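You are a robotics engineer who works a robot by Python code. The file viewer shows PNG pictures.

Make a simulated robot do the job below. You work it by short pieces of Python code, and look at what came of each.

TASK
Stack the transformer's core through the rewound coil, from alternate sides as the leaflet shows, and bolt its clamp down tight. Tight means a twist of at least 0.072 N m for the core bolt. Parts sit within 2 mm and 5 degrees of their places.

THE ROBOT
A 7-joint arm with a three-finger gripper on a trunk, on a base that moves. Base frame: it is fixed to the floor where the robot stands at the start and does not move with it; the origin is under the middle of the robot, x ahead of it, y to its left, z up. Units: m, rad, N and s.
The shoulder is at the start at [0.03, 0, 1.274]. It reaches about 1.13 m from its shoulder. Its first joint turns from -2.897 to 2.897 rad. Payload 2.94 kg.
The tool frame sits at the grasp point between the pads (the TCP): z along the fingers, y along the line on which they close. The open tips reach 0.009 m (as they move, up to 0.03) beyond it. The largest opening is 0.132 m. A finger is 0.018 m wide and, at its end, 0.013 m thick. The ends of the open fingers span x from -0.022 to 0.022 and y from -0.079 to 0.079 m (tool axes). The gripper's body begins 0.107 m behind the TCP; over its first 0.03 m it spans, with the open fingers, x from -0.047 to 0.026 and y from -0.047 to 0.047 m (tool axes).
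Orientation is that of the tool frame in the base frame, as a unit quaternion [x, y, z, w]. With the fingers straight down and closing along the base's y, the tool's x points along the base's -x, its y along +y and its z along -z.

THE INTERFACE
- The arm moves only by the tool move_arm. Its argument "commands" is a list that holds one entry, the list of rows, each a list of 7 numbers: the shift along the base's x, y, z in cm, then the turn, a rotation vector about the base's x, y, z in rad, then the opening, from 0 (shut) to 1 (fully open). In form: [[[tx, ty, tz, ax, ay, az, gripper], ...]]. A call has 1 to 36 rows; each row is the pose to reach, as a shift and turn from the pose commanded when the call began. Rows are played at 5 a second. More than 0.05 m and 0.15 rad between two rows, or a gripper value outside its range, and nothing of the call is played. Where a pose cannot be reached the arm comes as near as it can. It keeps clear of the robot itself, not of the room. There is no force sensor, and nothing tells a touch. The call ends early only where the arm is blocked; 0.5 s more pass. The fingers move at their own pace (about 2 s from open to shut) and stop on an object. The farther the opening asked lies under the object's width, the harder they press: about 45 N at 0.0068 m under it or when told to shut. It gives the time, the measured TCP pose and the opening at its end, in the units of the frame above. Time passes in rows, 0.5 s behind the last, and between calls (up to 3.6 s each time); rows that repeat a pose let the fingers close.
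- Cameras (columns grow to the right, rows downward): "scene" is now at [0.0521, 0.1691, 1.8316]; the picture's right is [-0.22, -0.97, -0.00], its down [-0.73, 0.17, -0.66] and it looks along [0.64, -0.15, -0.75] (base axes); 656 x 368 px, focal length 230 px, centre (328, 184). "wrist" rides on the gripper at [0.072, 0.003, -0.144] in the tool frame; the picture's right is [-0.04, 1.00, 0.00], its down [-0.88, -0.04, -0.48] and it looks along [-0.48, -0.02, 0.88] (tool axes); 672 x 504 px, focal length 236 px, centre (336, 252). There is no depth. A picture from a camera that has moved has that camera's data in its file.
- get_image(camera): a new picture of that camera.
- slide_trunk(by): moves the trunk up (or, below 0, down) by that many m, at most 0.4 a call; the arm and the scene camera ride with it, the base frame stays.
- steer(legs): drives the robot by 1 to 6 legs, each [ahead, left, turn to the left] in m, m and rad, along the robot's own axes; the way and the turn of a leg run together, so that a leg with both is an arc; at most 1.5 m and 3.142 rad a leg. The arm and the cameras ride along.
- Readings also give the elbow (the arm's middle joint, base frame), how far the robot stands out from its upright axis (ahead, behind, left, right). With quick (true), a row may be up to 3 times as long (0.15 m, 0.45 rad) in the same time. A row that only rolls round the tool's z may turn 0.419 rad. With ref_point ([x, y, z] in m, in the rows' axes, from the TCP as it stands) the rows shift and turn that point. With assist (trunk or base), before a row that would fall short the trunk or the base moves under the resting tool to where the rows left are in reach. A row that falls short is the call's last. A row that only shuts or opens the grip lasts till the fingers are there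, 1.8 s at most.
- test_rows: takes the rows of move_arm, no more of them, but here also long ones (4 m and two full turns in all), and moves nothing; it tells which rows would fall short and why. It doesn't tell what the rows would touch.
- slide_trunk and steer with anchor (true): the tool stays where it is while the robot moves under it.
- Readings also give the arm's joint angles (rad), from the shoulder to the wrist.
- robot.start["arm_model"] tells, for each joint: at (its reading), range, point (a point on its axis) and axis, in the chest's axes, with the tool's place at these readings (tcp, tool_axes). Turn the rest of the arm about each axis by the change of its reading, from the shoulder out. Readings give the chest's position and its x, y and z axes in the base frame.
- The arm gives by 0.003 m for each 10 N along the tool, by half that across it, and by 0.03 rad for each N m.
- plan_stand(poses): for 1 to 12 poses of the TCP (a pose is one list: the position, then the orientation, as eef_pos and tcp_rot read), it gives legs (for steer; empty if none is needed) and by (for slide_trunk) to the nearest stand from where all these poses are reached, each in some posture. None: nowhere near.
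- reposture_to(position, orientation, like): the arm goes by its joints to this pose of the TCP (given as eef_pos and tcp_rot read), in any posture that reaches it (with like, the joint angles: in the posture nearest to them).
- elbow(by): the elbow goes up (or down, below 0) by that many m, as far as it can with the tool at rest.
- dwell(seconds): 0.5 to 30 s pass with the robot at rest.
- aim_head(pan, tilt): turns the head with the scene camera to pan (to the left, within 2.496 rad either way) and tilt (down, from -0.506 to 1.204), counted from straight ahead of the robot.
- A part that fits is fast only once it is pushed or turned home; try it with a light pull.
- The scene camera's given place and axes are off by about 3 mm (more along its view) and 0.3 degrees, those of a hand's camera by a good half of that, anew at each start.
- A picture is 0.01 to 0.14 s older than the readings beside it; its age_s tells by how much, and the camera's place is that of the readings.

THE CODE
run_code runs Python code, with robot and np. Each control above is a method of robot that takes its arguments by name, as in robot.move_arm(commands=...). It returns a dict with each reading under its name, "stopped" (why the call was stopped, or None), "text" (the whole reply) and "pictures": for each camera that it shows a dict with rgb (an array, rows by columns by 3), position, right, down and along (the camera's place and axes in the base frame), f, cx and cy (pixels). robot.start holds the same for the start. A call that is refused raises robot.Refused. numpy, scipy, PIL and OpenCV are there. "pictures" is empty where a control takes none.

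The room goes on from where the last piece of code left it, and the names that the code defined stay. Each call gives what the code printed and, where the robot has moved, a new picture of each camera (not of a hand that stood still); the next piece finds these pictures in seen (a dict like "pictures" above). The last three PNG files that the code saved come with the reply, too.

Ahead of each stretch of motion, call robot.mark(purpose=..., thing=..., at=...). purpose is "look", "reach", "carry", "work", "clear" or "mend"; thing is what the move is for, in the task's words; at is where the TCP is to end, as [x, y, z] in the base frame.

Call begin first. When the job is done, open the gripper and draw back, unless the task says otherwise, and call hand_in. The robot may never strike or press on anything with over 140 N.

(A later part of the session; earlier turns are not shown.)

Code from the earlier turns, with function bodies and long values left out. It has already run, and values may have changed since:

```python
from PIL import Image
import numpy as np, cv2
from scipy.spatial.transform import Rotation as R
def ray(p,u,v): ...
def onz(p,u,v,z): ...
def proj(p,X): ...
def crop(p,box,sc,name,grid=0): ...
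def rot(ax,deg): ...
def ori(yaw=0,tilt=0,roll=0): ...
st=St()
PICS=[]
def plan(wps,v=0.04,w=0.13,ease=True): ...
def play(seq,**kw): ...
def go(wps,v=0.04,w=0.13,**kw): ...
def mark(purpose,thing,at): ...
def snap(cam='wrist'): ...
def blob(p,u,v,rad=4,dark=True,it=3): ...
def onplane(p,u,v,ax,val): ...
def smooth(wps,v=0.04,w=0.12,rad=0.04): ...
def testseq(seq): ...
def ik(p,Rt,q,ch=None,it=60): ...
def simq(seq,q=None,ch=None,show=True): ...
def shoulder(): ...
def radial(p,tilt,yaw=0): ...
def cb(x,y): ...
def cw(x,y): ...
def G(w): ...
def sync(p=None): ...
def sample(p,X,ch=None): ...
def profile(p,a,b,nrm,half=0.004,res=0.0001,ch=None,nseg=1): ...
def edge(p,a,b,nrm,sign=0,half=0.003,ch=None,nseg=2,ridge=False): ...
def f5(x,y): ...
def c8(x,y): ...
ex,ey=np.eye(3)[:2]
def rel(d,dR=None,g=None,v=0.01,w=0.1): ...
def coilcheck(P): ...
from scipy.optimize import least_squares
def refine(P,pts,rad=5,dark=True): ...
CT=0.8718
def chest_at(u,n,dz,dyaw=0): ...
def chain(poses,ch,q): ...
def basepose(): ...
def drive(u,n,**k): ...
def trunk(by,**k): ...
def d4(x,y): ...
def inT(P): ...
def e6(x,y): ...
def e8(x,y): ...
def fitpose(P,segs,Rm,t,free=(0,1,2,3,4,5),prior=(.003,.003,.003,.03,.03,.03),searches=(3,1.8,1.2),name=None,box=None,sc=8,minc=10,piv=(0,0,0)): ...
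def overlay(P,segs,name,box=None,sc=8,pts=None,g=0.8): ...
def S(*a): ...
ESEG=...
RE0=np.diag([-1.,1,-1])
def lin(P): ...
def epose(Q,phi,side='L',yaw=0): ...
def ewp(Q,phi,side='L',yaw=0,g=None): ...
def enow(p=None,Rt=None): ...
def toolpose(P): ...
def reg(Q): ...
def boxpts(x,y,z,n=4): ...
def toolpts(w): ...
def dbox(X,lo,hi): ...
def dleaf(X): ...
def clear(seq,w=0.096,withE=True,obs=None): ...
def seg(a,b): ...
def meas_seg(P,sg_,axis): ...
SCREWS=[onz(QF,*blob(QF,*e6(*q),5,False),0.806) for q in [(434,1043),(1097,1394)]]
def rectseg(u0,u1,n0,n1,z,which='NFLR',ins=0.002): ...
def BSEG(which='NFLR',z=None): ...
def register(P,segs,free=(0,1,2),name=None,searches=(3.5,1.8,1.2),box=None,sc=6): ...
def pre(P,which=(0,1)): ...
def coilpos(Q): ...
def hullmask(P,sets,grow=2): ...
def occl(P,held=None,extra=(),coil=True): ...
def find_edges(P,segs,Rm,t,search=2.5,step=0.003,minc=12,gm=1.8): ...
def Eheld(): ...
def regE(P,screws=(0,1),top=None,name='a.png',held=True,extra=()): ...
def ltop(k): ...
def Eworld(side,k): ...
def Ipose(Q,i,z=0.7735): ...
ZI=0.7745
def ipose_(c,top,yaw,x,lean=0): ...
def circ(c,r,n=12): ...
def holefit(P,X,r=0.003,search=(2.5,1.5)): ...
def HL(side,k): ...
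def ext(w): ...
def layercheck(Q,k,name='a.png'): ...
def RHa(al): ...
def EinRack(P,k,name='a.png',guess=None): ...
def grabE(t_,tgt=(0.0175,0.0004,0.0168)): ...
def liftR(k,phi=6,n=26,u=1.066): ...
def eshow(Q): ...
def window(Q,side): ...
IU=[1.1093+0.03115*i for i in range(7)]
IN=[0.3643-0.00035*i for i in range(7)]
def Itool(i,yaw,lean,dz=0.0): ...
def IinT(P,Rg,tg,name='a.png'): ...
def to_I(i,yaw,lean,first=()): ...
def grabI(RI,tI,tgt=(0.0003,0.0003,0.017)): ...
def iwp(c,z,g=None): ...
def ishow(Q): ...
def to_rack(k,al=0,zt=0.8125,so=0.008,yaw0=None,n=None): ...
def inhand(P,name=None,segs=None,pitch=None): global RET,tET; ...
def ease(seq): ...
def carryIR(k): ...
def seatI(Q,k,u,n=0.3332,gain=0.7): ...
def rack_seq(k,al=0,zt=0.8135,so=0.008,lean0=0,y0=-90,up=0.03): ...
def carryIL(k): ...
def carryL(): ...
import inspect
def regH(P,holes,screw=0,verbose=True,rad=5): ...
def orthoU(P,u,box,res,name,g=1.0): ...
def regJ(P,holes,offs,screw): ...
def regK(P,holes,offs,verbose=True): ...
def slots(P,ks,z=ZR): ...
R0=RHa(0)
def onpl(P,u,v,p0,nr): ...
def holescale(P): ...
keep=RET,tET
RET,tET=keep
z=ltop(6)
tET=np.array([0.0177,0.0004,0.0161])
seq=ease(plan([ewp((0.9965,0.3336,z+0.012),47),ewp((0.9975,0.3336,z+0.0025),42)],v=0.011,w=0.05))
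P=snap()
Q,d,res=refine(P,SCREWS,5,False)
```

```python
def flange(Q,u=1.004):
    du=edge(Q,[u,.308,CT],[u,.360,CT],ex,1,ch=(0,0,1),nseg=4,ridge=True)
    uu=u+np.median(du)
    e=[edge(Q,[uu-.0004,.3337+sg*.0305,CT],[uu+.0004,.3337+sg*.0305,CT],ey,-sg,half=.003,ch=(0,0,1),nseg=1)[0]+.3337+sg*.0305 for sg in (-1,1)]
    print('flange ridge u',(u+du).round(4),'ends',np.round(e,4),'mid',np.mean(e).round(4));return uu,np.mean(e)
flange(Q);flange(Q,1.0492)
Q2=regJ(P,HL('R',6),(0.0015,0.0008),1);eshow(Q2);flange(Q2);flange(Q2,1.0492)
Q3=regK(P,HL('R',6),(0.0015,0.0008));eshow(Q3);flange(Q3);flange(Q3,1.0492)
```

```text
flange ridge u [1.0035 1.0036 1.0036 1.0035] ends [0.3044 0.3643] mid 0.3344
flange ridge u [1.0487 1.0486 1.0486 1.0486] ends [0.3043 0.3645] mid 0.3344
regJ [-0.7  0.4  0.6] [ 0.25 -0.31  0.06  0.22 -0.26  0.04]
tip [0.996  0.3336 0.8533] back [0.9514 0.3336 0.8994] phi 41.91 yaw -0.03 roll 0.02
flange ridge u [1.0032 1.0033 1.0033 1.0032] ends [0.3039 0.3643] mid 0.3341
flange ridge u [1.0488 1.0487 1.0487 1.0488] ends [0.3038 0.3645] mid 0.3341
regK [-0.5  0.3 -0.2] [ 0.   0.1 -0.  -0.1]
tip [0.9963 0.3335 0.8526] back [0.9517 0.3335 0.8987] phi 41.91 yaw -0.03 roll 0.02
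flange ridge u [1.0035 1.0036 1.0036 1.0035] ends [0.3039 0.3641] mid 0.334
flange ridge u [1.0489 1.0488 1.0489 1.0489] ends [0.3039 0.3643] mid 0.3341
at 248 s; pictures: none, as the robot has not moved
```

```python
reg(Q3);UF=1.0026;NC=0.3340
W7=lambda ph,d,h,yw,n=None: ewp((UF+d/1000,NC if n is None else n,z+h/1000),ph,'L',yw)
seq=plan([W7(36,-2.5,1.3,1.2),W7(30,0.0,0.8,2.2)],v=0.003,w=0.04)
clear(seq);play(seq)
P=snap();Q=regK(P,HL('R',6),(0.0015,0.0008));eshow(Q);flange(Q)
Q1,d,res=refine(P,SCREWS,5,False);print(d,res);eshow(Q1)
crop(P,(260,200,430,350),7,'b.png',10)
```

```text
{'single-leaf': np.float64(16.1), 'pair-coil': np.float64(18.3), 'E-leaf': np.float64(2.0)}
t 250.0 tcp [0.9738 0.3332 0.891 ] err mm [ 1.   0.8 -1.1] rot err deg [ 0.17  0.08 -0.14] w 0.0962 q [-0.176, 0.12, 0.45, 2.244, 1.154, 0.576, 0.611] stop None
regK [-1.2  0.2 -1. ] [-0.    0.04  0.   -0.04]
tip [1.0032 0.3345 0.8509] back [0.9501 0.3325 0.8869] phi 30.05 yaw 2.05 roll 0.13
flange ridge u [1.0045 1.0044 1.0043 1.0042] ends [0.3031 0.364 ] mid 0.3336
[-0.5261  1.5403 -2.2061] [ 0.0416 -0.076  -0.0408  0.0746]
tip [1.0039 0.3358 0.8497] back [0.9508 0.3338 0.8857] phi 30.05 yaw 2.05 roll 0.13
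at 250 s; pictures: scene, wrist, b.png
```

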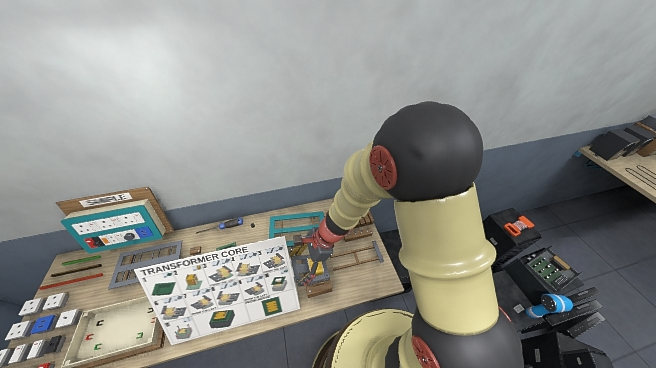

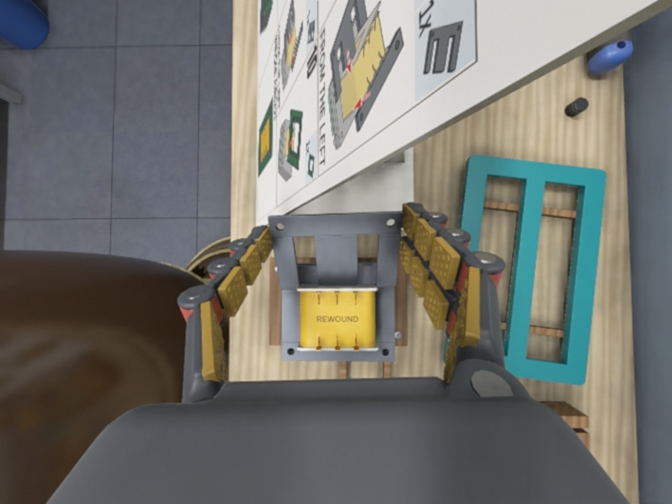

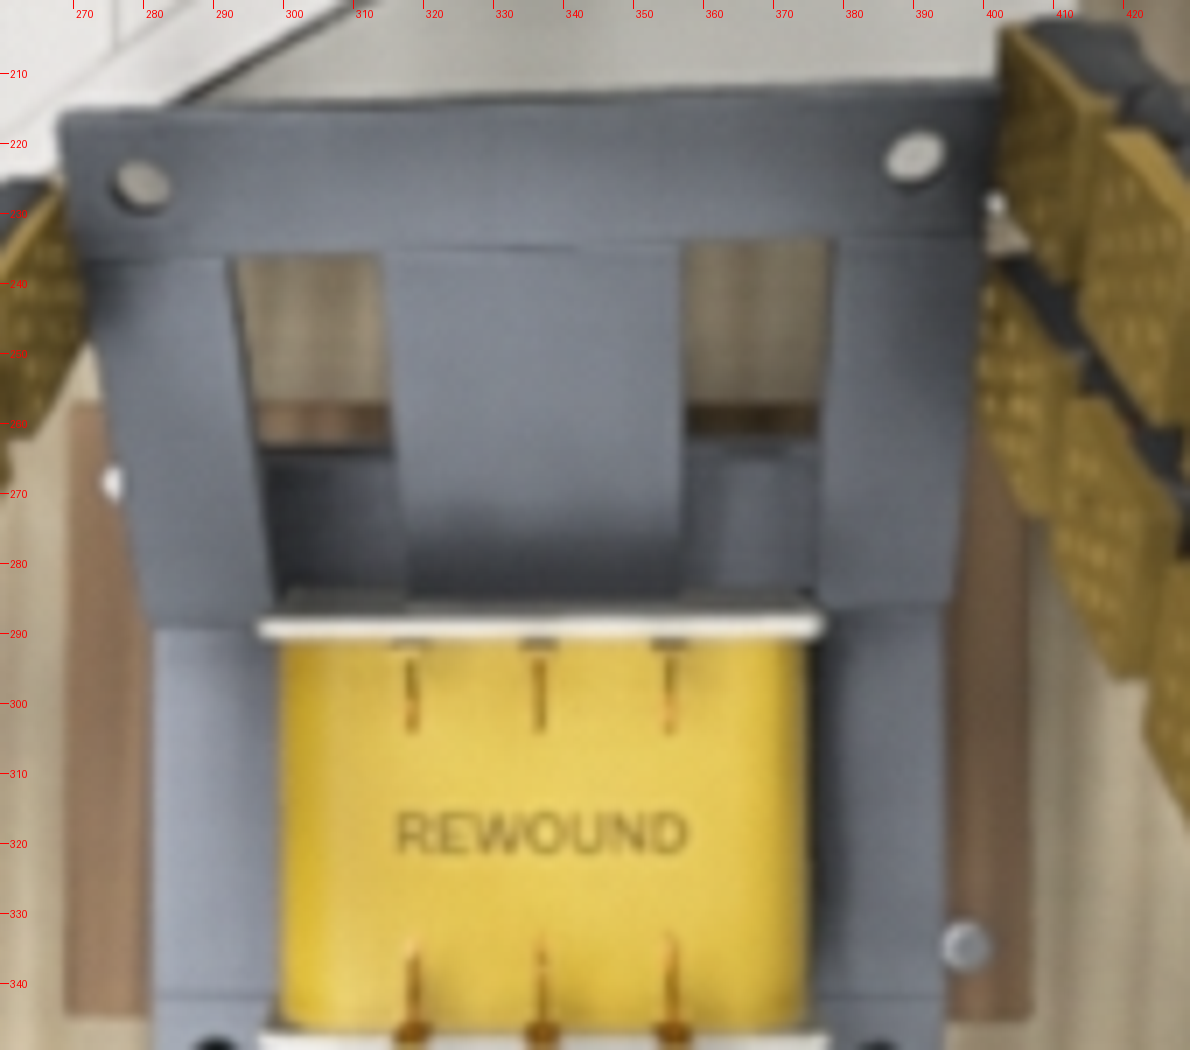

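```python
flange(Q,1.0495)
Ra,ta=fitpose(inT(P),ESEG[1:9],RET,tET,free=(0,1,2,5),searches=(1.8,1.2),minc=5);print(ta*1000)
holescale(P)
for X in HL('R',6):
    h=holefit(Q1,X);print((h[0]-X)*1000)
Q2=regJ(P,HL('R',6),(0.0015,0.0008),1);eshow(Q2);flange(Q2);flange(Q2,1.0495)
im=crop(P,(290,270,390,300),12,'b.png',10);Image.fromarray(np.clip((np.array(im)/255.)**0.6*330-60,0,255).astype(np.uint8)).save('b.png')
```

```text
flange ridge u [1.0498 1.0497 1.0496 1.0495] ends [0.3008 0.3642] mid 0.3325
fit n 70 rms 0.42 med 0.27 d mm [ 0.16  0.04 -0.67] deg [ 0.    0.   -0.42]
[17.5447  0.4416 16.7671]
[  6.82 -39.52   2.28] 21 [ 7.27 39.63  2.49] 24 L 79.15 dz 1.72
[1.7373 2.3356 0.    ]
[1.7923 1.8925 0.    ]
regJ [-1.5  0.4 -0.2] [ 0.44  0.12  0.03 -0.01 -0.39 -0.09]
tip [1.0029 0.3346 0.8517] back [0.9498 0.3327 0.8877] phi 30.05 yaw 2.05 roll 0.13
flange ridge u [1.0043 1.0043 1.0041 1.0041] ends [0.3031 0.3643] mid 0.3337
flange ridge u [1.0498 1.0497 1.0496 1.0495] ends [0.3008 0.3645] mid 0.3326
at 250 s; pictures: b.png
```

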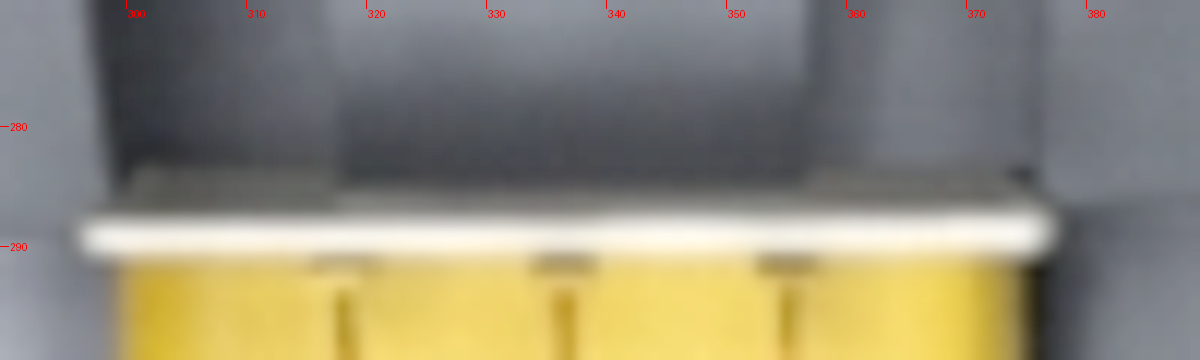

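```python
Q['position']=(Q['position']+Q2['position'])/2;reg(Q);eshow(Q)
W7=lambda ph,u,h,yw,n=0.3337: ewp((u,n,z+h/1000),ph,'L',yw)
seq=plan([W7(28,1.0029,0.6,2.2),W7(24.5,1.0040,0.4,2.2),W7(20,1.0055,0.3,2.2)],v=0.003,w=0.035)
clear(seq);play(seq)
P=snap();Q=regJ(P,HL('R',6),(0.0015,0.0008),1);eshow(Q);flange(Q);flange(Q,1.0495)
Ra,ta=fitpose(inT(P),ESEG[1:9],RET,tET,free=(0,1,2,5),searches=(1.8,1.2),minc=5);print(ta*1000)
im=crop(P,(255,195,425,345),7,'b.png',10)
```

```text
tip [1.0031 0.3346 0.8513] back [0.95   0.3326 0.8873] phi 30.05 yaw 2.05 roll 0.13
{'single-leaf': np.float64(12.2), 'pair-coil': np.float64(18.8), 'E-leaf': np.float64(0.5)}
t 251.6 tcp [0.9673 0.3338 0.8842] err mm [-1.8  1.9 -1.6] rot err deg [-0.35 -0.08 -0.01] w 0.0962 q [-0.305, 0.169, 0.333, 2.285, 0.927, 0.429, 0.941] stop None
regJ [-1.9  0.8 -0.6] [ 0.13 -0.04  0.02 -0.08 -0.13  0.12]
tip [1.0049 0.3339 0.8509] back [0.9463 0.3317 0.8769] phi 19.87 yaw 2.21 roll -0.19
flange ridge u [1.004  1.0039 1.0039 1.0038] ends [0.3031 0.3639] mid 0.3335
flange ridge u [1.0494 1.0492 1.0491 1.049 ] ends [0.3008 0.3644] mid 0.3326
fit n 72 rms 0.31 med 0.17 d mm [ 0.37 -0.05 -1.07] deg [ 0.    0.   -0.29]
[17.3293  0.3542 17.1721]
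at 252 s; pictures: scene, wrist, b.png
```

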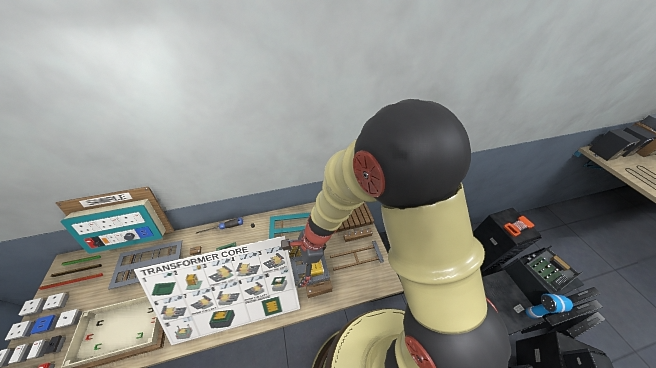

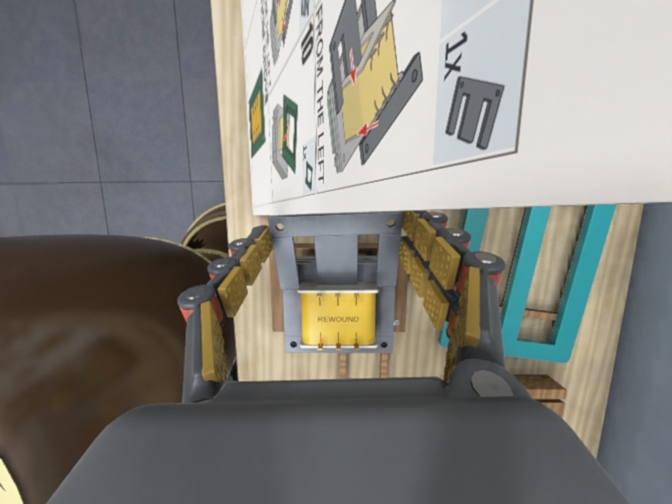

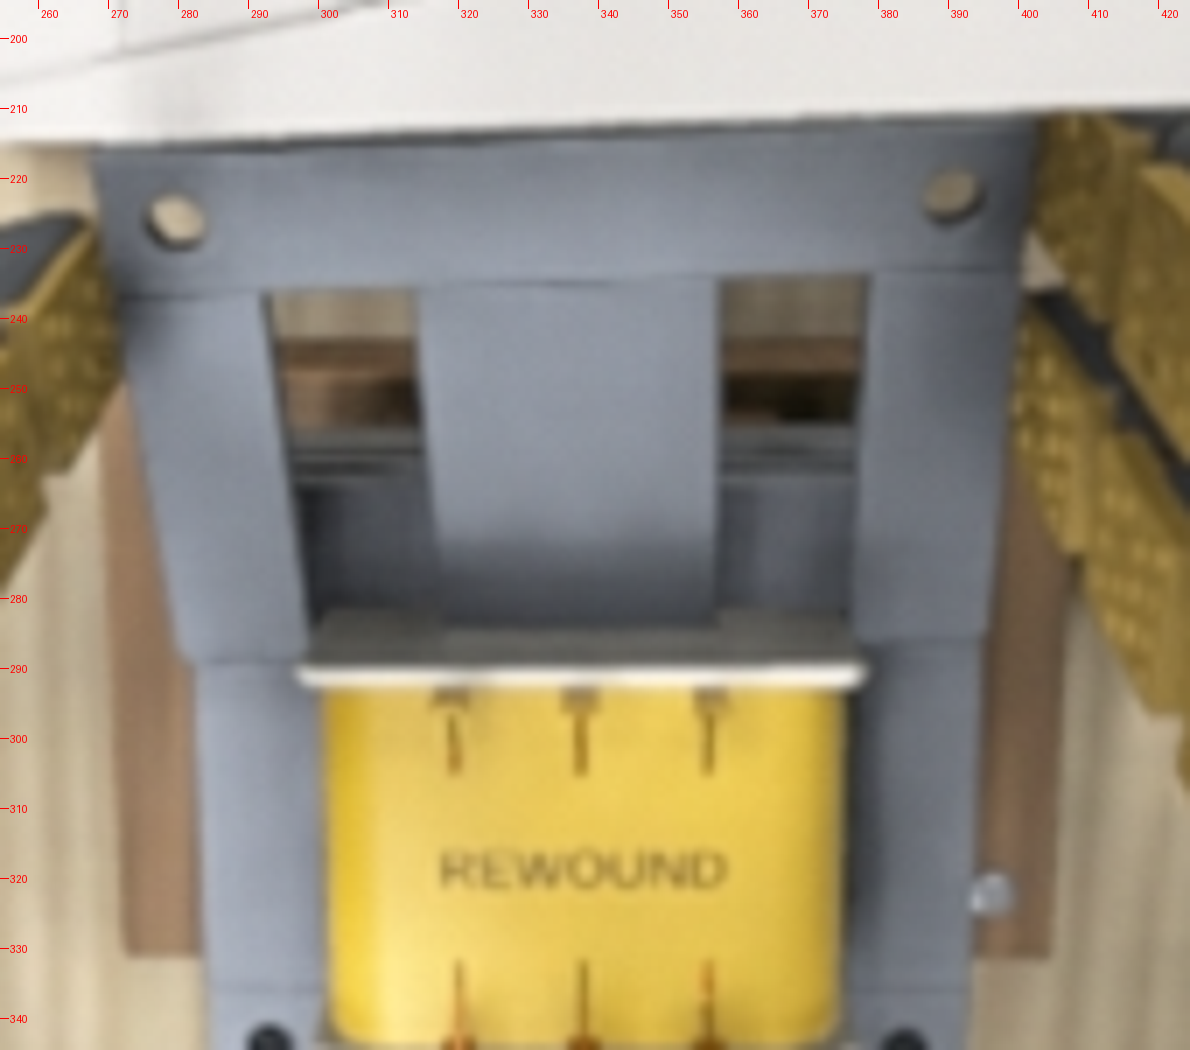

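```python
seq=plan([W7(15,1.0078,0.4,2.2),W7(10,1.0106,0.5,1.9),W7(6,1.0165,0.6,1.0)],v=0.003,w=0.035)
clear(seq);play(seq)
P=snap();Q=regJ(P,HL('R',6),(0.0015,0.0008),1);eshow(Q);flange(Q);flange(Q,1.0495)
Ra,ta=fitpose(inT(P),ESEG[1:9],RET,tET,free=(0,1,2,5),searches=(1.8,1.2),minc=5);print(ta*1000)
im=crop(P,(255,195,425,345),7,'b.png',10)
```

```text
{'single-leaf': np.float64(11.6), 'single-coil': np.float64(24.5), 'pair-coil': np.float64(17.0), 'palm-leaf': np.float64(11.3), 'E-leaf': np.float64(0.7)}
t 253.9 tcp [0.9728 0.3336 0.8754] err mm [ 0.1  1.1 -0.8] rot err deg [-0.06 -0.19  0.24] w 0.0962 q [-0.461, 0.29, 0.145, 2.346, 0.293, 0.33, 1.702] stop None
regJ [-1.  -0.2 -1.7] [-0.6  -0.33  0.02  0.05  0.48  0.22]
tip [1.0169 0.3336 0.8503] back [0.9537 0.3322 0.8613] phi 5.80 yaw 1.25 roll 0.11
flange ridge u [1.0045 1.0044 1.0043 1.0042] ends [0.303  0.3636] mid 0.3333
flange ridge u [1.0491 1.0491 1.0489 1.0489] ends [0.3033 0.3642] mid 0.3338
fit n 46 rms 0.28 med 0.11 d mm [ 0.67 -0.23 -1.77] deg [ 0.    0.   -0.17]
[17.0326  0.1695 17.8702]
at 254 s; pictures: scene, wrist, b.png
```

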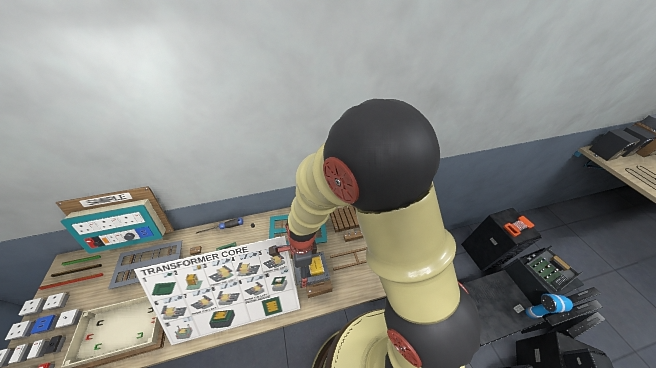

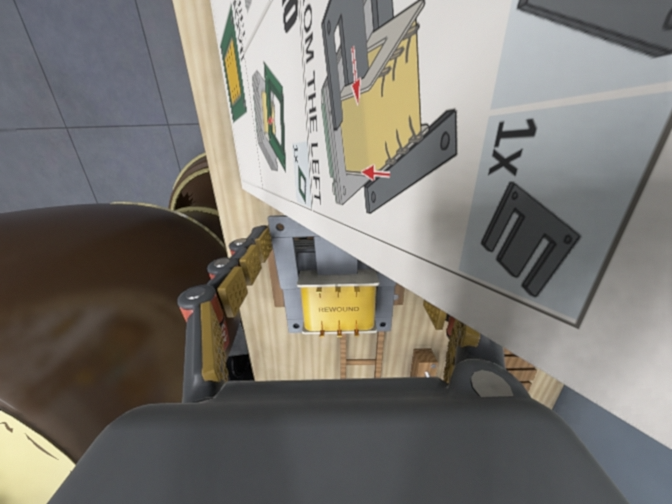

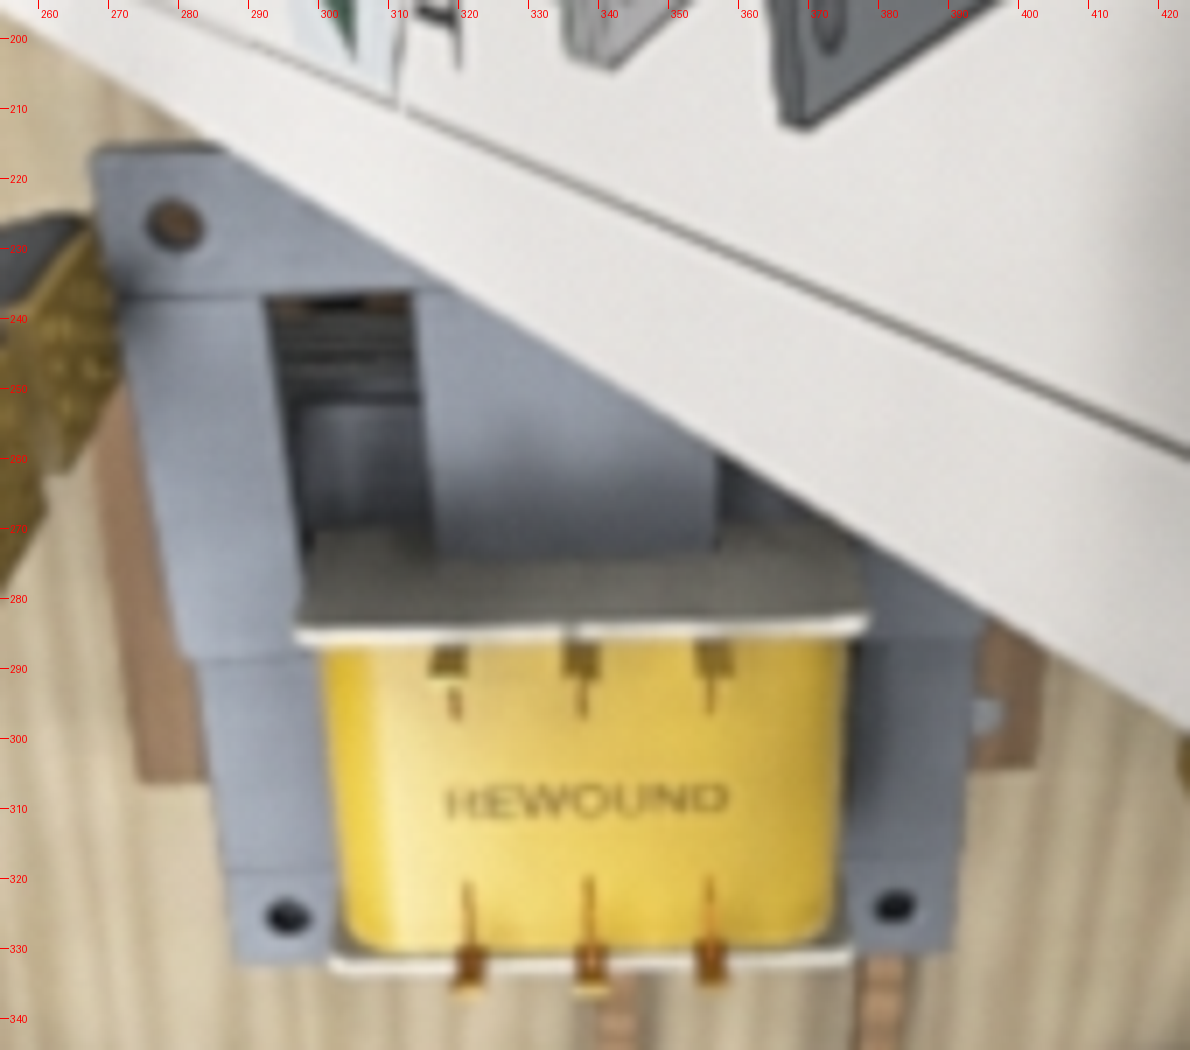

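```python
seq=plan([W7(3,1.022,0.8,0.5),W7(1.2,1.031,0.9,0.1),W7(0.7,1.047,0.9,0,0.3335)],v=0.005,w=0.03)
clear(seq);play(seq)
P=snap();Q1,d,res=refine(P,SCREWS,5,False);print(d,res);eshow(Q1)
Q=regJ(P,HL('R',6),(0.0015,0.0008),0);eshow(Q);flange(Q);flange(Q,1.0495)
Ra,ta=fitpose(inT(P),ESEG[1:9],RET,tET,free=(0,1,2,5),searches=(1.8,1.2),minc=5);print(ta*1000)
holescale(P)
im=crop(P,(245,185,425,325),7,'b.png',10)
```

```text
{'single-leaf': np.float64(18.4), 'single-coil': np.float64(16.9), 'pair-coil': np.float64(16.1), 'palm-leaf': np.float64(10.1), 'cam-leaf': np.float64(22.1), 'E-leaf': np.float64(9.9)}
t 255.9 tcp [1.0006 0.3336 0.8725] err mm [-0.4  0.5  0.1] rot err deg [-0.2  -0.4   0.21] w 0.0962 q [-0.454, 0.302, 0.133, 2.353, 0.021, 0.349, 1.97] stop None
[ 1.0744 -1.4722 -1.5198] [ 0.3458 -0.7705 -0.3922  0.8737]
tip [1.0486 0.3322 0.8501] back [0.9846 0.3321 0.855 ] phi 0.40 yaw 0.17 roll -0.19
regJ [-0.9  0.3 -0.8] [-1.04  1.18  0.22 -0.33  0.77 -0.8 ]
tip [1.0466 0.334  0.8508] back [0.9826 0.3339 0.8557] phi 0.40 yaw 0.17 roll -0.19
flange ridge u [1.0035 1.0034 1.0033 1.0032] ends [0.3035 0.3638] mid 0.3336
flange ridge u [1.0483 1.0481 1.0481 1.0525] ends [0.3041 0.3637] mid 0.3339
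fit n 55 rms 0.46 med 0.29 d mm [ 0.31  0.23 -0.81] deg [ 0.    0.   -0.43]
[17.3935  0.6259 16.9113]
[  7.68 -40.09   2.67] 24 [ 8.21 40.04  2.76] 21 L 80.13 dz -0.26
at 256 s; pictures: scene, wrist, b.png
```

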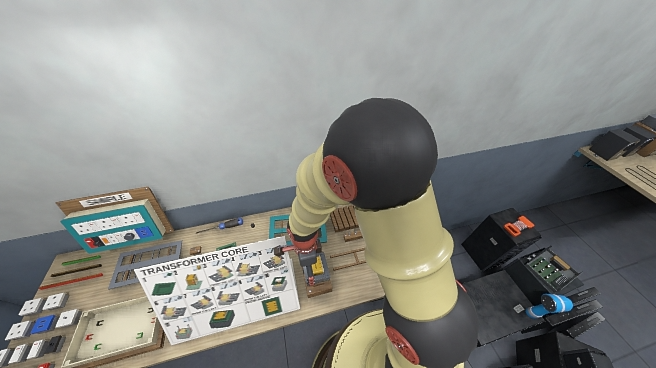

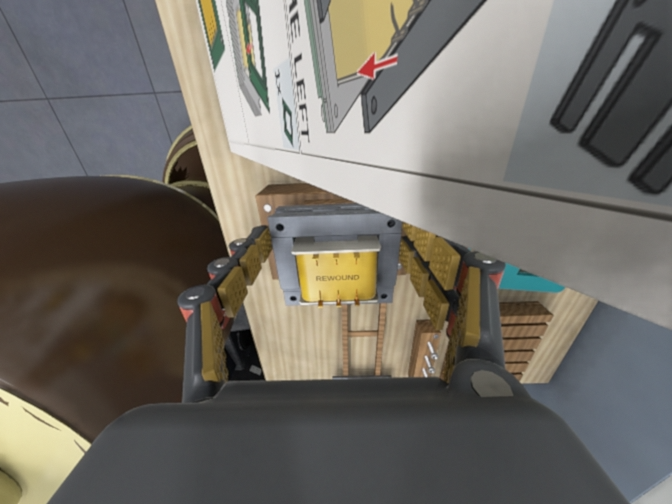

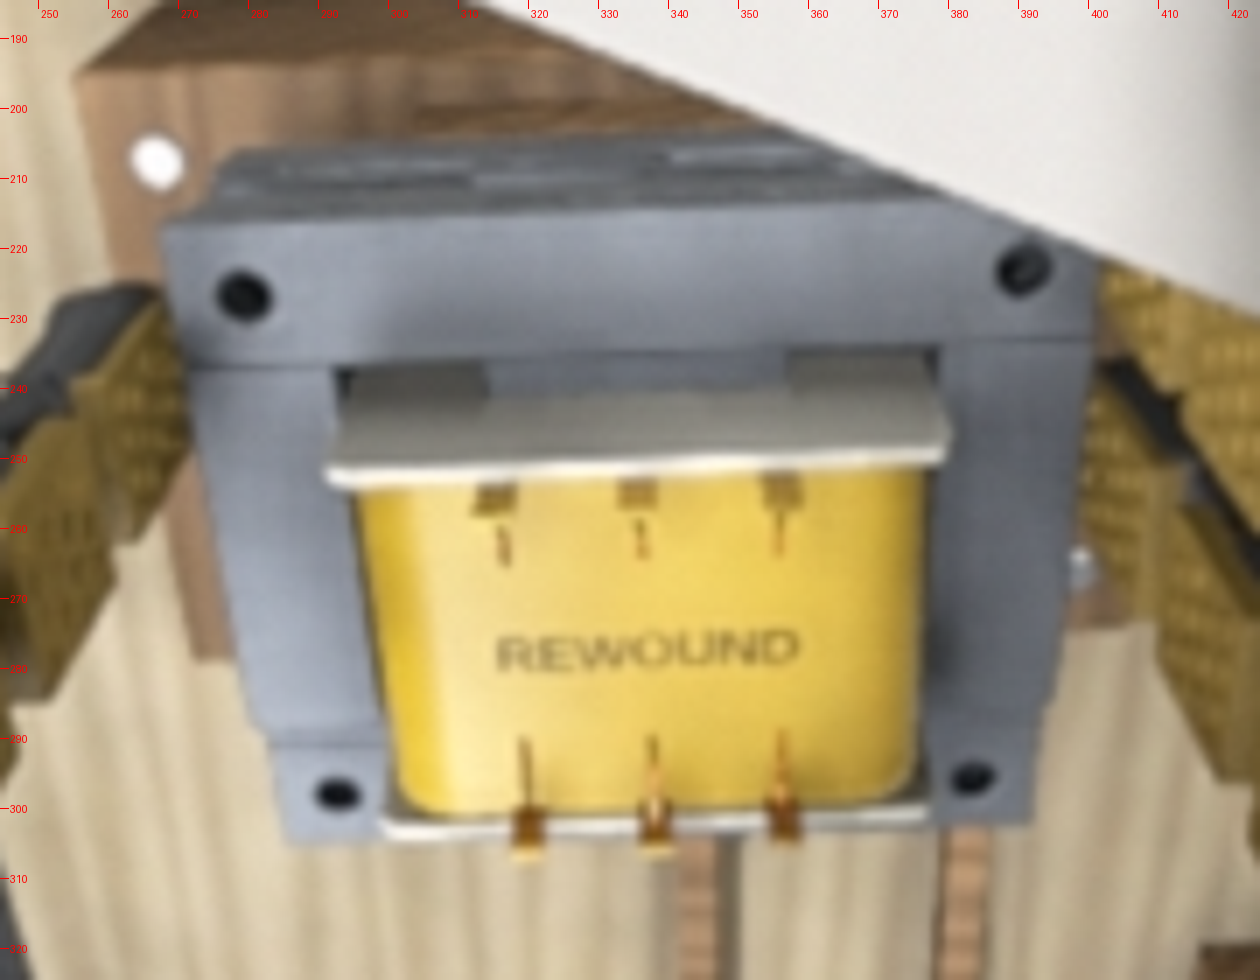

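```python
Qa=dict(P);Qa['position']=P['position']+[0,0,-0.001]
Qa['position']=Qa['position']+SCREWS[0]-onz(Qa,*blob(Qa,*proj(Qa,SCREWS[0]),6,False,6),0.806)
print((Qa['position']-P['position'])*1000);eshow(Qa)
for X in HL('R',6):
    h=holefit(Qa,X+[0.002,0.0005,0]);print((h[0]-X)*1000,h[1])
flange(Qa);flange(Qa,1.0495)
Qb=regH(P,HL('R',6),0,rad=6);eshow(Qb)
Pq=PICS[75];Qq=regH(Pq,HL('R',4),0,rad=6)
```

```text
[ 0.2239 -0.8508 -0.9973]
tip [1.0477 0.3328 0.8506] back [0.9838 0.3327 0.8555] phi 0.40 yaw 0.17 roll -0.19
[ 2.8227 -0.5739  0.    ] 0.002458718851956333
[ 3.3543 -1.088   0.    ] 0.0024400892566710424
flange ridge u [1.0045 1.0044 1.0043 1.0042] ends [0.3023 0.3626] mid 0.3325
flange ridge u [1.0492 1.049  1.0491 1.0489] ends [0.3029 0.3625] mid 0.3327
reg d [-0.1 -0.5  0. ] holes off [array([ 3.34, -0.54]), array([ 3.83, -0.53])] r [np.float64(2.49), np.float64(2.53)]
tip [1.0474 0.3332 0.8516] back [0.9835 0.333  0.8566] phi 0.40 yaw 0.17 roll -0.19
reg d [-0.   0.4 -0.9] holes off [array([1.8 , 0.61]), array([1.19, 0.6 ])] r [np.float64(2.66), np.float64(2.45)]
at 256 s; pictures: none, as the robot has not moved
```

```python
go([(st.p+[0.0026,0,0],None,None)],v=0.0015)
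mark("clear","E lamination",st.p+[0.006,0,0.03])
go([(None,None,G(0.106))])
P=snap()
def regS(P,screw=0,dz=-0.001):
    Qa=dict(P);Qa['position']=P['position']+[0,0,dz]
    Qa['position']=Qa['position']+SCREWS[screw]-onz(Qa,*blob(Qa,*proj(Qa,SCREWS[screw]),6,False,6),0.806);return Qa
Q=regH(P,HL('L',7),0,rad=6)
for X in HL('R',6):
    h=holefit(Q,X+[0.003,0.0005,0]);print((h[0]-X)*1000,h[1])
flange(Q);flange(Q,1.0495)
im=crop(P,(245,185,425,325),7,'b.png',10)
```

```text
t 256.7 tcp [1.0017 0.3346 0.8708] err mm [-1.9  1.5 -1.6] rot err deg [-0.24 -0.29  0.22] w 0.0962 q [-0.447, 0.302, 0.133, 2.354, 0.023, 0.347, 1.963] stop None
t 257.7 tcp [1.0016 0.3341 0.8712] err mm [-1.9  1.  -1.2] rot err deg [-0.2  -0.4   0.21] w 0.1058 q [-0.449, 0.3, 0.133, 2.354, 0.019, 0.351, 1.967] stop None
reg d [-0.3 -0.4  0.9] holes off [array([-0.15, -0.58]), array([-0.2 , -0.59])] r [np.float64(2.77), np.float64(2.76)]
[ 3.6379 -0.6419  0.    ] 0.002556898656763265
[ 4.0733 -0.8122  0.    ] 0.0024530341311732942
flange ridge u [1.004  1.0039 1.0038 1.0037] ends [0.3024 0.3629] mid 0.3326
flange ridge u [1.0492 1.0492 1.0492 1.0525] ends [0.3027 0.3632] mid 0.3329
at 258 s; pictures: scene, wrist, b.png
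```

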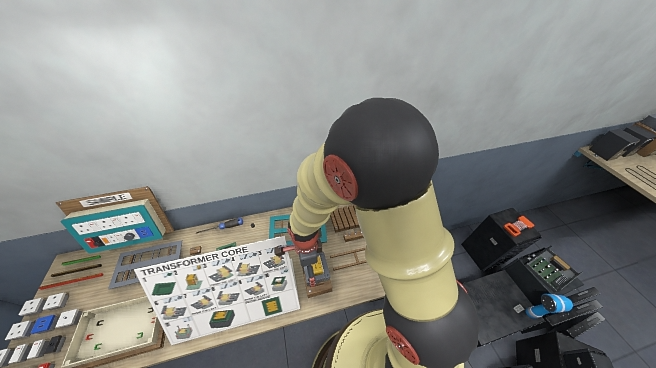

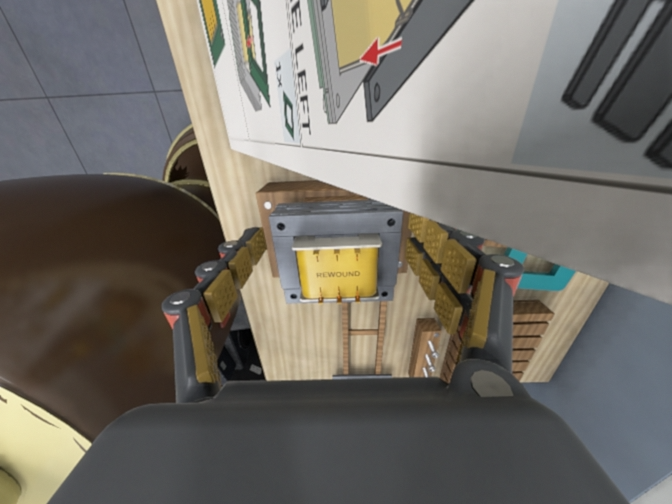

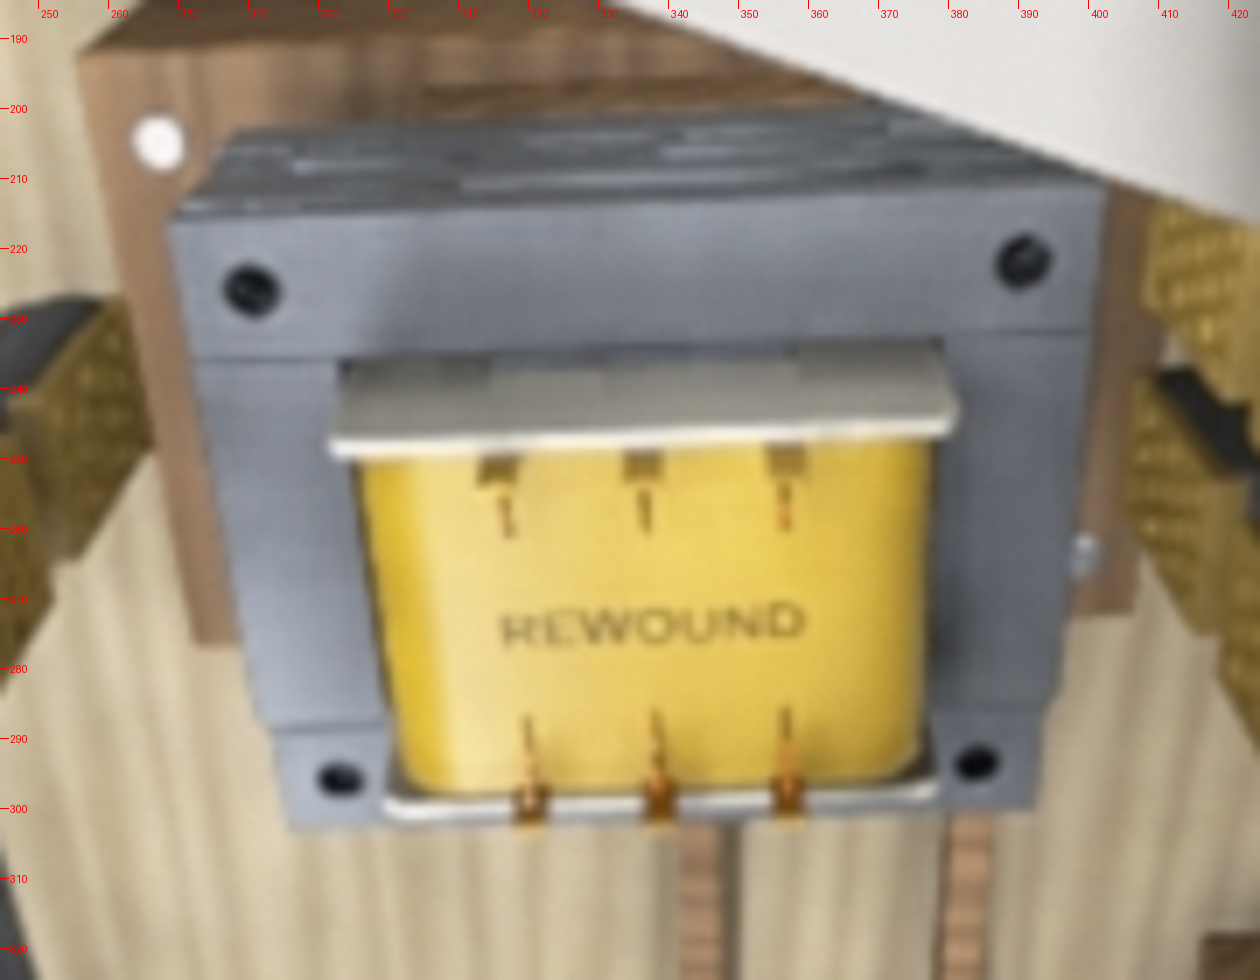

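```python
sync()
RI,tI=to_I(6,-90,0,[(st.p+[0.006,0,0.03],ori(-90),G(0.106)),((1.10,0.338,0.895),ori(-90),G(0.106))])
```

```text
{'single-leaf': np.float64(-1.9), 'single-coil': np.float64(-0.5), 'pair-coil': np.float64(4.0)}
would fall short: row 10, 11, 12, 13, 14, 15, 16, 17, 18, 19, 20, 21, 22, 23, 24, 25, 26, 27, 28, 29, 30, 31 (row 10: the arm would meet the robot's body; short by 0.002 m and 0.122 rad; the last pose is in reach with the trunk moved by 0.2 m; with assist the robot looks for a place from which the rows are in reach)
Traceback (most recent call last):
  File "code71", line 23, in to_I
    return IinT(P,Rr.T@rot('z',-0.7),Rr.T@(np.array([IU[i],IN[i],ZI])-pp))
  File "code71", line 14, in IinT
    R1,t1=fitpose(T,segs+ISEG[:2],Rg,tg+Rg@x,free=(0,1,2,5),searches=(1.8,1.2),minc=5,name=name,sc=7)
          ~~~~~~~^^^^^^^^^^^^^^^^^^^^^^^^^^^^^^^^^^^^^^^^^^^^^^^^^^^^^^^^^^^^^^^^^^^^^^^^^^^^^^^^^^^^
  File "code38", line 26, in fitpose
    sres=least_squares(f,x[free],loss='soft_l1',f_scale=0.3,x_scale=prior[free]);x[free]=sres.x
  File "code38", line 25, in f
    return np.r_[((proj(P,X@R1.T+t1)-uv)*nr).sum(1),0.3*z/prior[free]]
                          ~^~~~~
ValueError: matmul: Input operand 1 has a mismatch in its core dimension 0, with gufunc signature (n?,k),(k,m?)->(n?,m?) (size 3 is different from 0)
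at 258 s; pictures: scene, wrist
```

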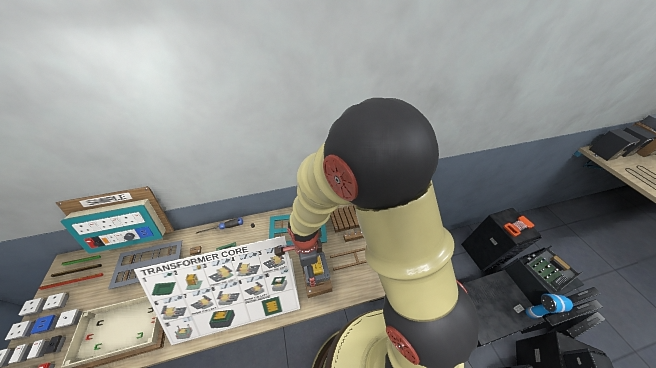

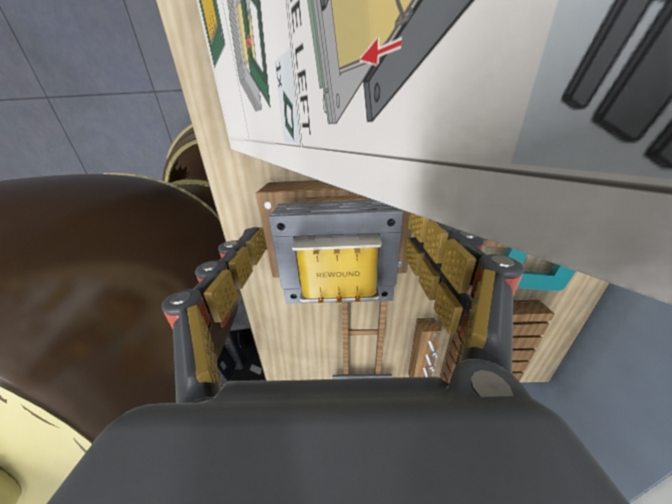

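```python
print(R0)
import types,builtins
used={}
for k,v in list(globals().items()):
    if isinstance(v,types.FunctionType):
        def names(c):
            s=set(c.co_names)
            for x in c.co_consts:
                if isinstance(x,types.CodeType): s|=names(x)
            return s
        for nme in names(v.__code__):
            if nme in globals() and not isinstance(globals()[nme],(types.FunctionType,types.ModuleType,type)): used.setdefault(nme,[]).append(k)
for k,v in used.items(): print(k,v[:6])
```

```text
[[-0. -0. -1.]
 [-0.  1.  0.]
 [ 1.  0. -0.]]
N ['un']
U ['un']
Bm ['toB', 'meas', 'rows_of', 'mark', 'chest', 'basepose']
T ['toB', 'meas', 'plan', 'rows_of', 'report', 'toT']
R0 ['ori', 'radial']
p ['plan', 'rows_of', 'report', 'play', 'smooth', 'sync']
st ['plan', 'rows_of', 'report', 'play', 'snap', 'smooth']
robot ['test', 'play', 'mark', 'snap', 'testseq', 'drive']
BASEKEYS ['play']
r ['play', 'snap', 'chest', 'simq', 'shoulder', 'sync']
PICS ['snap']
r_ ['smooth', 'ik', 'fitpose']
TA ['fk']
AX ['fk']
PT ['fk']
q0 ['fk']
TCP0 ['fk']
LIM ['ik']
BC ['coilcheck', 'BSEG', 'register', 'coilpos', 'ltop', 'Eworld']
ey ['coilcheck', 'coilpos', 'window', 'flange']
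ex ['coilcheck', 'coilpos', 'slots', 'flange']
x ['refine', 'fitpose', 'IinT', 'holefit', 'regJ', 'regK']
cp ['chest_at']
cR ['chest_at']
ang ['basepose']
CAMT ['inT', 'toolpose']
m ['S']
QL ['epose', 'enow']
RET ['epose', 'enow', 'clear', 'Eheld', 'inhand', 'holescale']
tET ['epose', 'enow', 'clear', 'Eheld', 'inhand', 'holescale']
LBl ['dleaf']
LBd ['dleaf']
LBn ['dleaf']
LB0 ['dleaf']
TH ['clear', 'Eheld', 'ltop', 'to_rack', 'EinRack', 'rack_seq']
SCREWS ['pre', 'regH', 'regJ', 'regS']
CT ['coilpos', 'occl', 'flange']
JSEG ['regE']
IU ['Ipose', 'Itool', 'to_I']
IN ['Ipose', 'Itool', 'to_I']
ISEG ['IinT']
tI ['ishow', 'iwp']
RI ['ishow', 'iwp']
EN ['to_rack', 'EinRack', 'rack_seq']
EU ['to_rack', 'EinRack', 'rack_seq', 'slots']
RE0 ['inhand']
ESEG ['inhand']
ez ['window']
ZI ['Itool', 'to_I']
z ['W7']
at 258 s; pictures: none, as the robot has not moved
```

```python
R0=np.diag([1.,1,1]);R0=(rot('y',90)@rot('z',-90)).T@np.array([[0,0,-1.],[0,1,0],[1,0,0]])
R0=R0.round(6);print(R0,ori(-90).round(3),st.R.round(3))
assert np.abs(ori(-90)-st.R).max()<0.03
def to_I(i,yaw,lean,first=()):
    p,Rt=Itool(i,yaw,lean,0.006)
    mark("reach","I lamination",p)
    seq=smooth(list(first)+[(p+[-0.005,-0.004,0.07],Rt,G(0.106)),(p,Rt,G(0.106))],v=0.028,rad=0.018)
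    clear(seq,0.106,False)
    assert testseq(seq)
    play(seq)
    P=snap();pp,Rr=toolpose(P)
    return IinT(P,Rr.T@rot('z',-0.7),Rr.T@(np.array([IU[i],IN[i],ZI])-pp))
RI,tI=to_I(6,-90,0,[(st.p+[0.006,0,0.03],ori(-90),G(0.106)),((1.10,0.338,0.895),ori(-90),G(0.106))])
```

```text
[[-0. -1. -0.]
 [-1.  0. -0.]
 [ 0.  0. -1.]] [[-1. -0.  0.]
 [-0.  1.  0.]
 [ 0.  0. -1.]] [[-1.    -0.003 -0.005]
 [-0.003  1.    -0.004]
 [ 0.005 -0.004 -1.   ]]
{'single-coil': np.float64(18.7), 'pair-coil': np.float64(22.3)}
every row is in reach
t 261.7 tcp [1.299  0.3628 0.7984] err mm [3.3 0.9 0.7] rot err deg [-0.17  0.19 -0.22] w 0.1058 q [0.321, 0.442, 0.258, 2.227, 0.017, 0.215, 1.216] stop None
fit n 108 rms 0.40 med 0.31 d mm [ 0.37 -0.01 -3.1 ] deg [ 0.    0.   -0.13]
I in tool [ 3.   1.7 24.8]
at 262 s; pictures: scene, wrist, a.png
```

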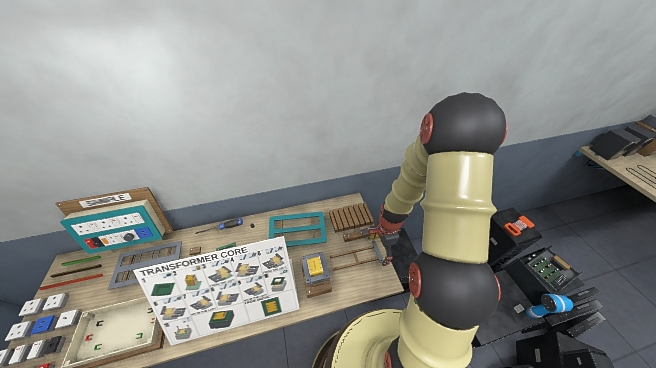

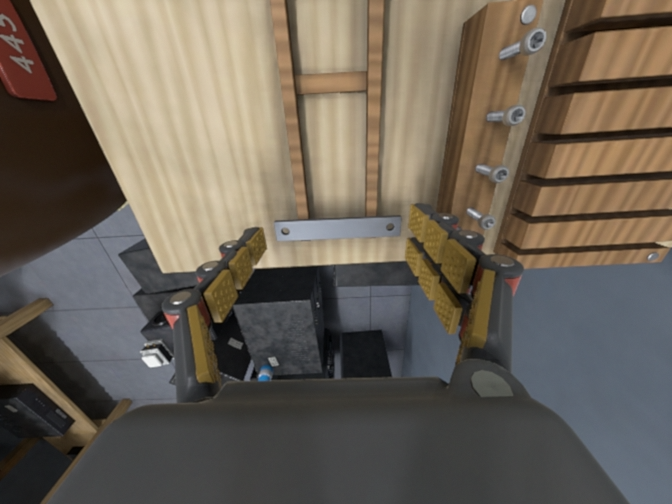

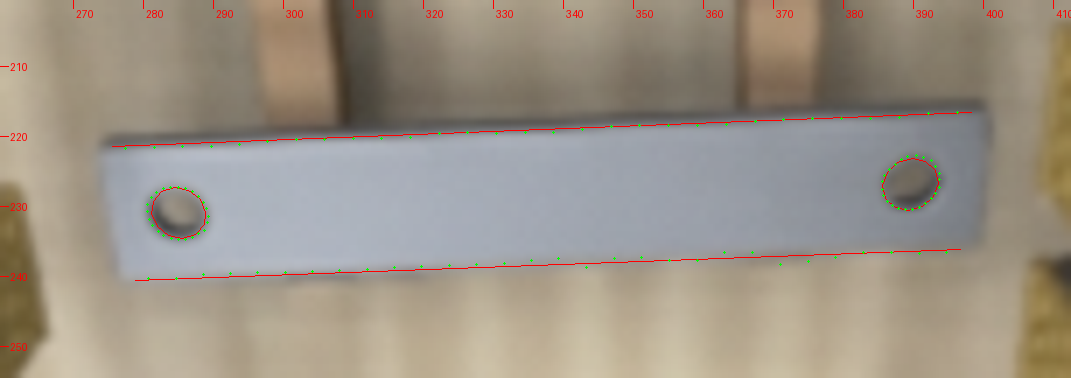

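```python
PB=PICS[-1]
RI,tI=grabI(RI,tI,(0.0003,0.0003,0.0172))
PB2=PICS[-1]
P=carryIR(7)
Q=regK(P,HL('L',7),(-0.0002,0.0));c=ishow(Q);flange(Q);flange(Q,1.0495);crop(P,(200,100,480,340),4,'a.png')
crop(PB2,(440,0,600,240),5,'b.png',10)
```

```text
t 263.8 tcp [1.2932 0.3633 0.7908] err mm [0.2 0.  0.7] rot err deg [ 0.22  0.06 -0.08] w 0.0961 q [0.311, 0.452, 0.267, 2.224, 0.019, 0.192, 1.225] stop None
fit n 107 rms 0.38 med 0.30 d mm [ 0.9   0.34 -4.59] deg [0.   0.   0.06]
I in tool [-0.6  0.3 16.9]
{'single-coil': np.float64(17.1), 'pair-coil': np.float64(16.0)}
every row is in reach
t 267.3 tcp [1.0622 0.3327 0.8799] err mm [ 0.2 -0.3 -0.9] rot err deg [-0.03  0.1  -0.32] w 0.0961 q [-0.297, 0.201, 0.227, 2.358, 0.023, 0.354, 1.82] stop None
regK [ 0.4  0.2 -0.5] [-0.   -0.05  0.    0.05]
I centre [1.064  0.3314 0.8626] rot [ 0.06  0.22 -0.34]
flange ridge u [1.0043 1.0042 1.0041 1.0041] ends [0.303  0.3638] mid 0.3334
flange ridge u [1.0494 1.0493 1.0492 1.0491] ends [0.3031 0.3639] mid 0.3335
at 267 s; pictures: scene, wrist, a.png, b.png
```

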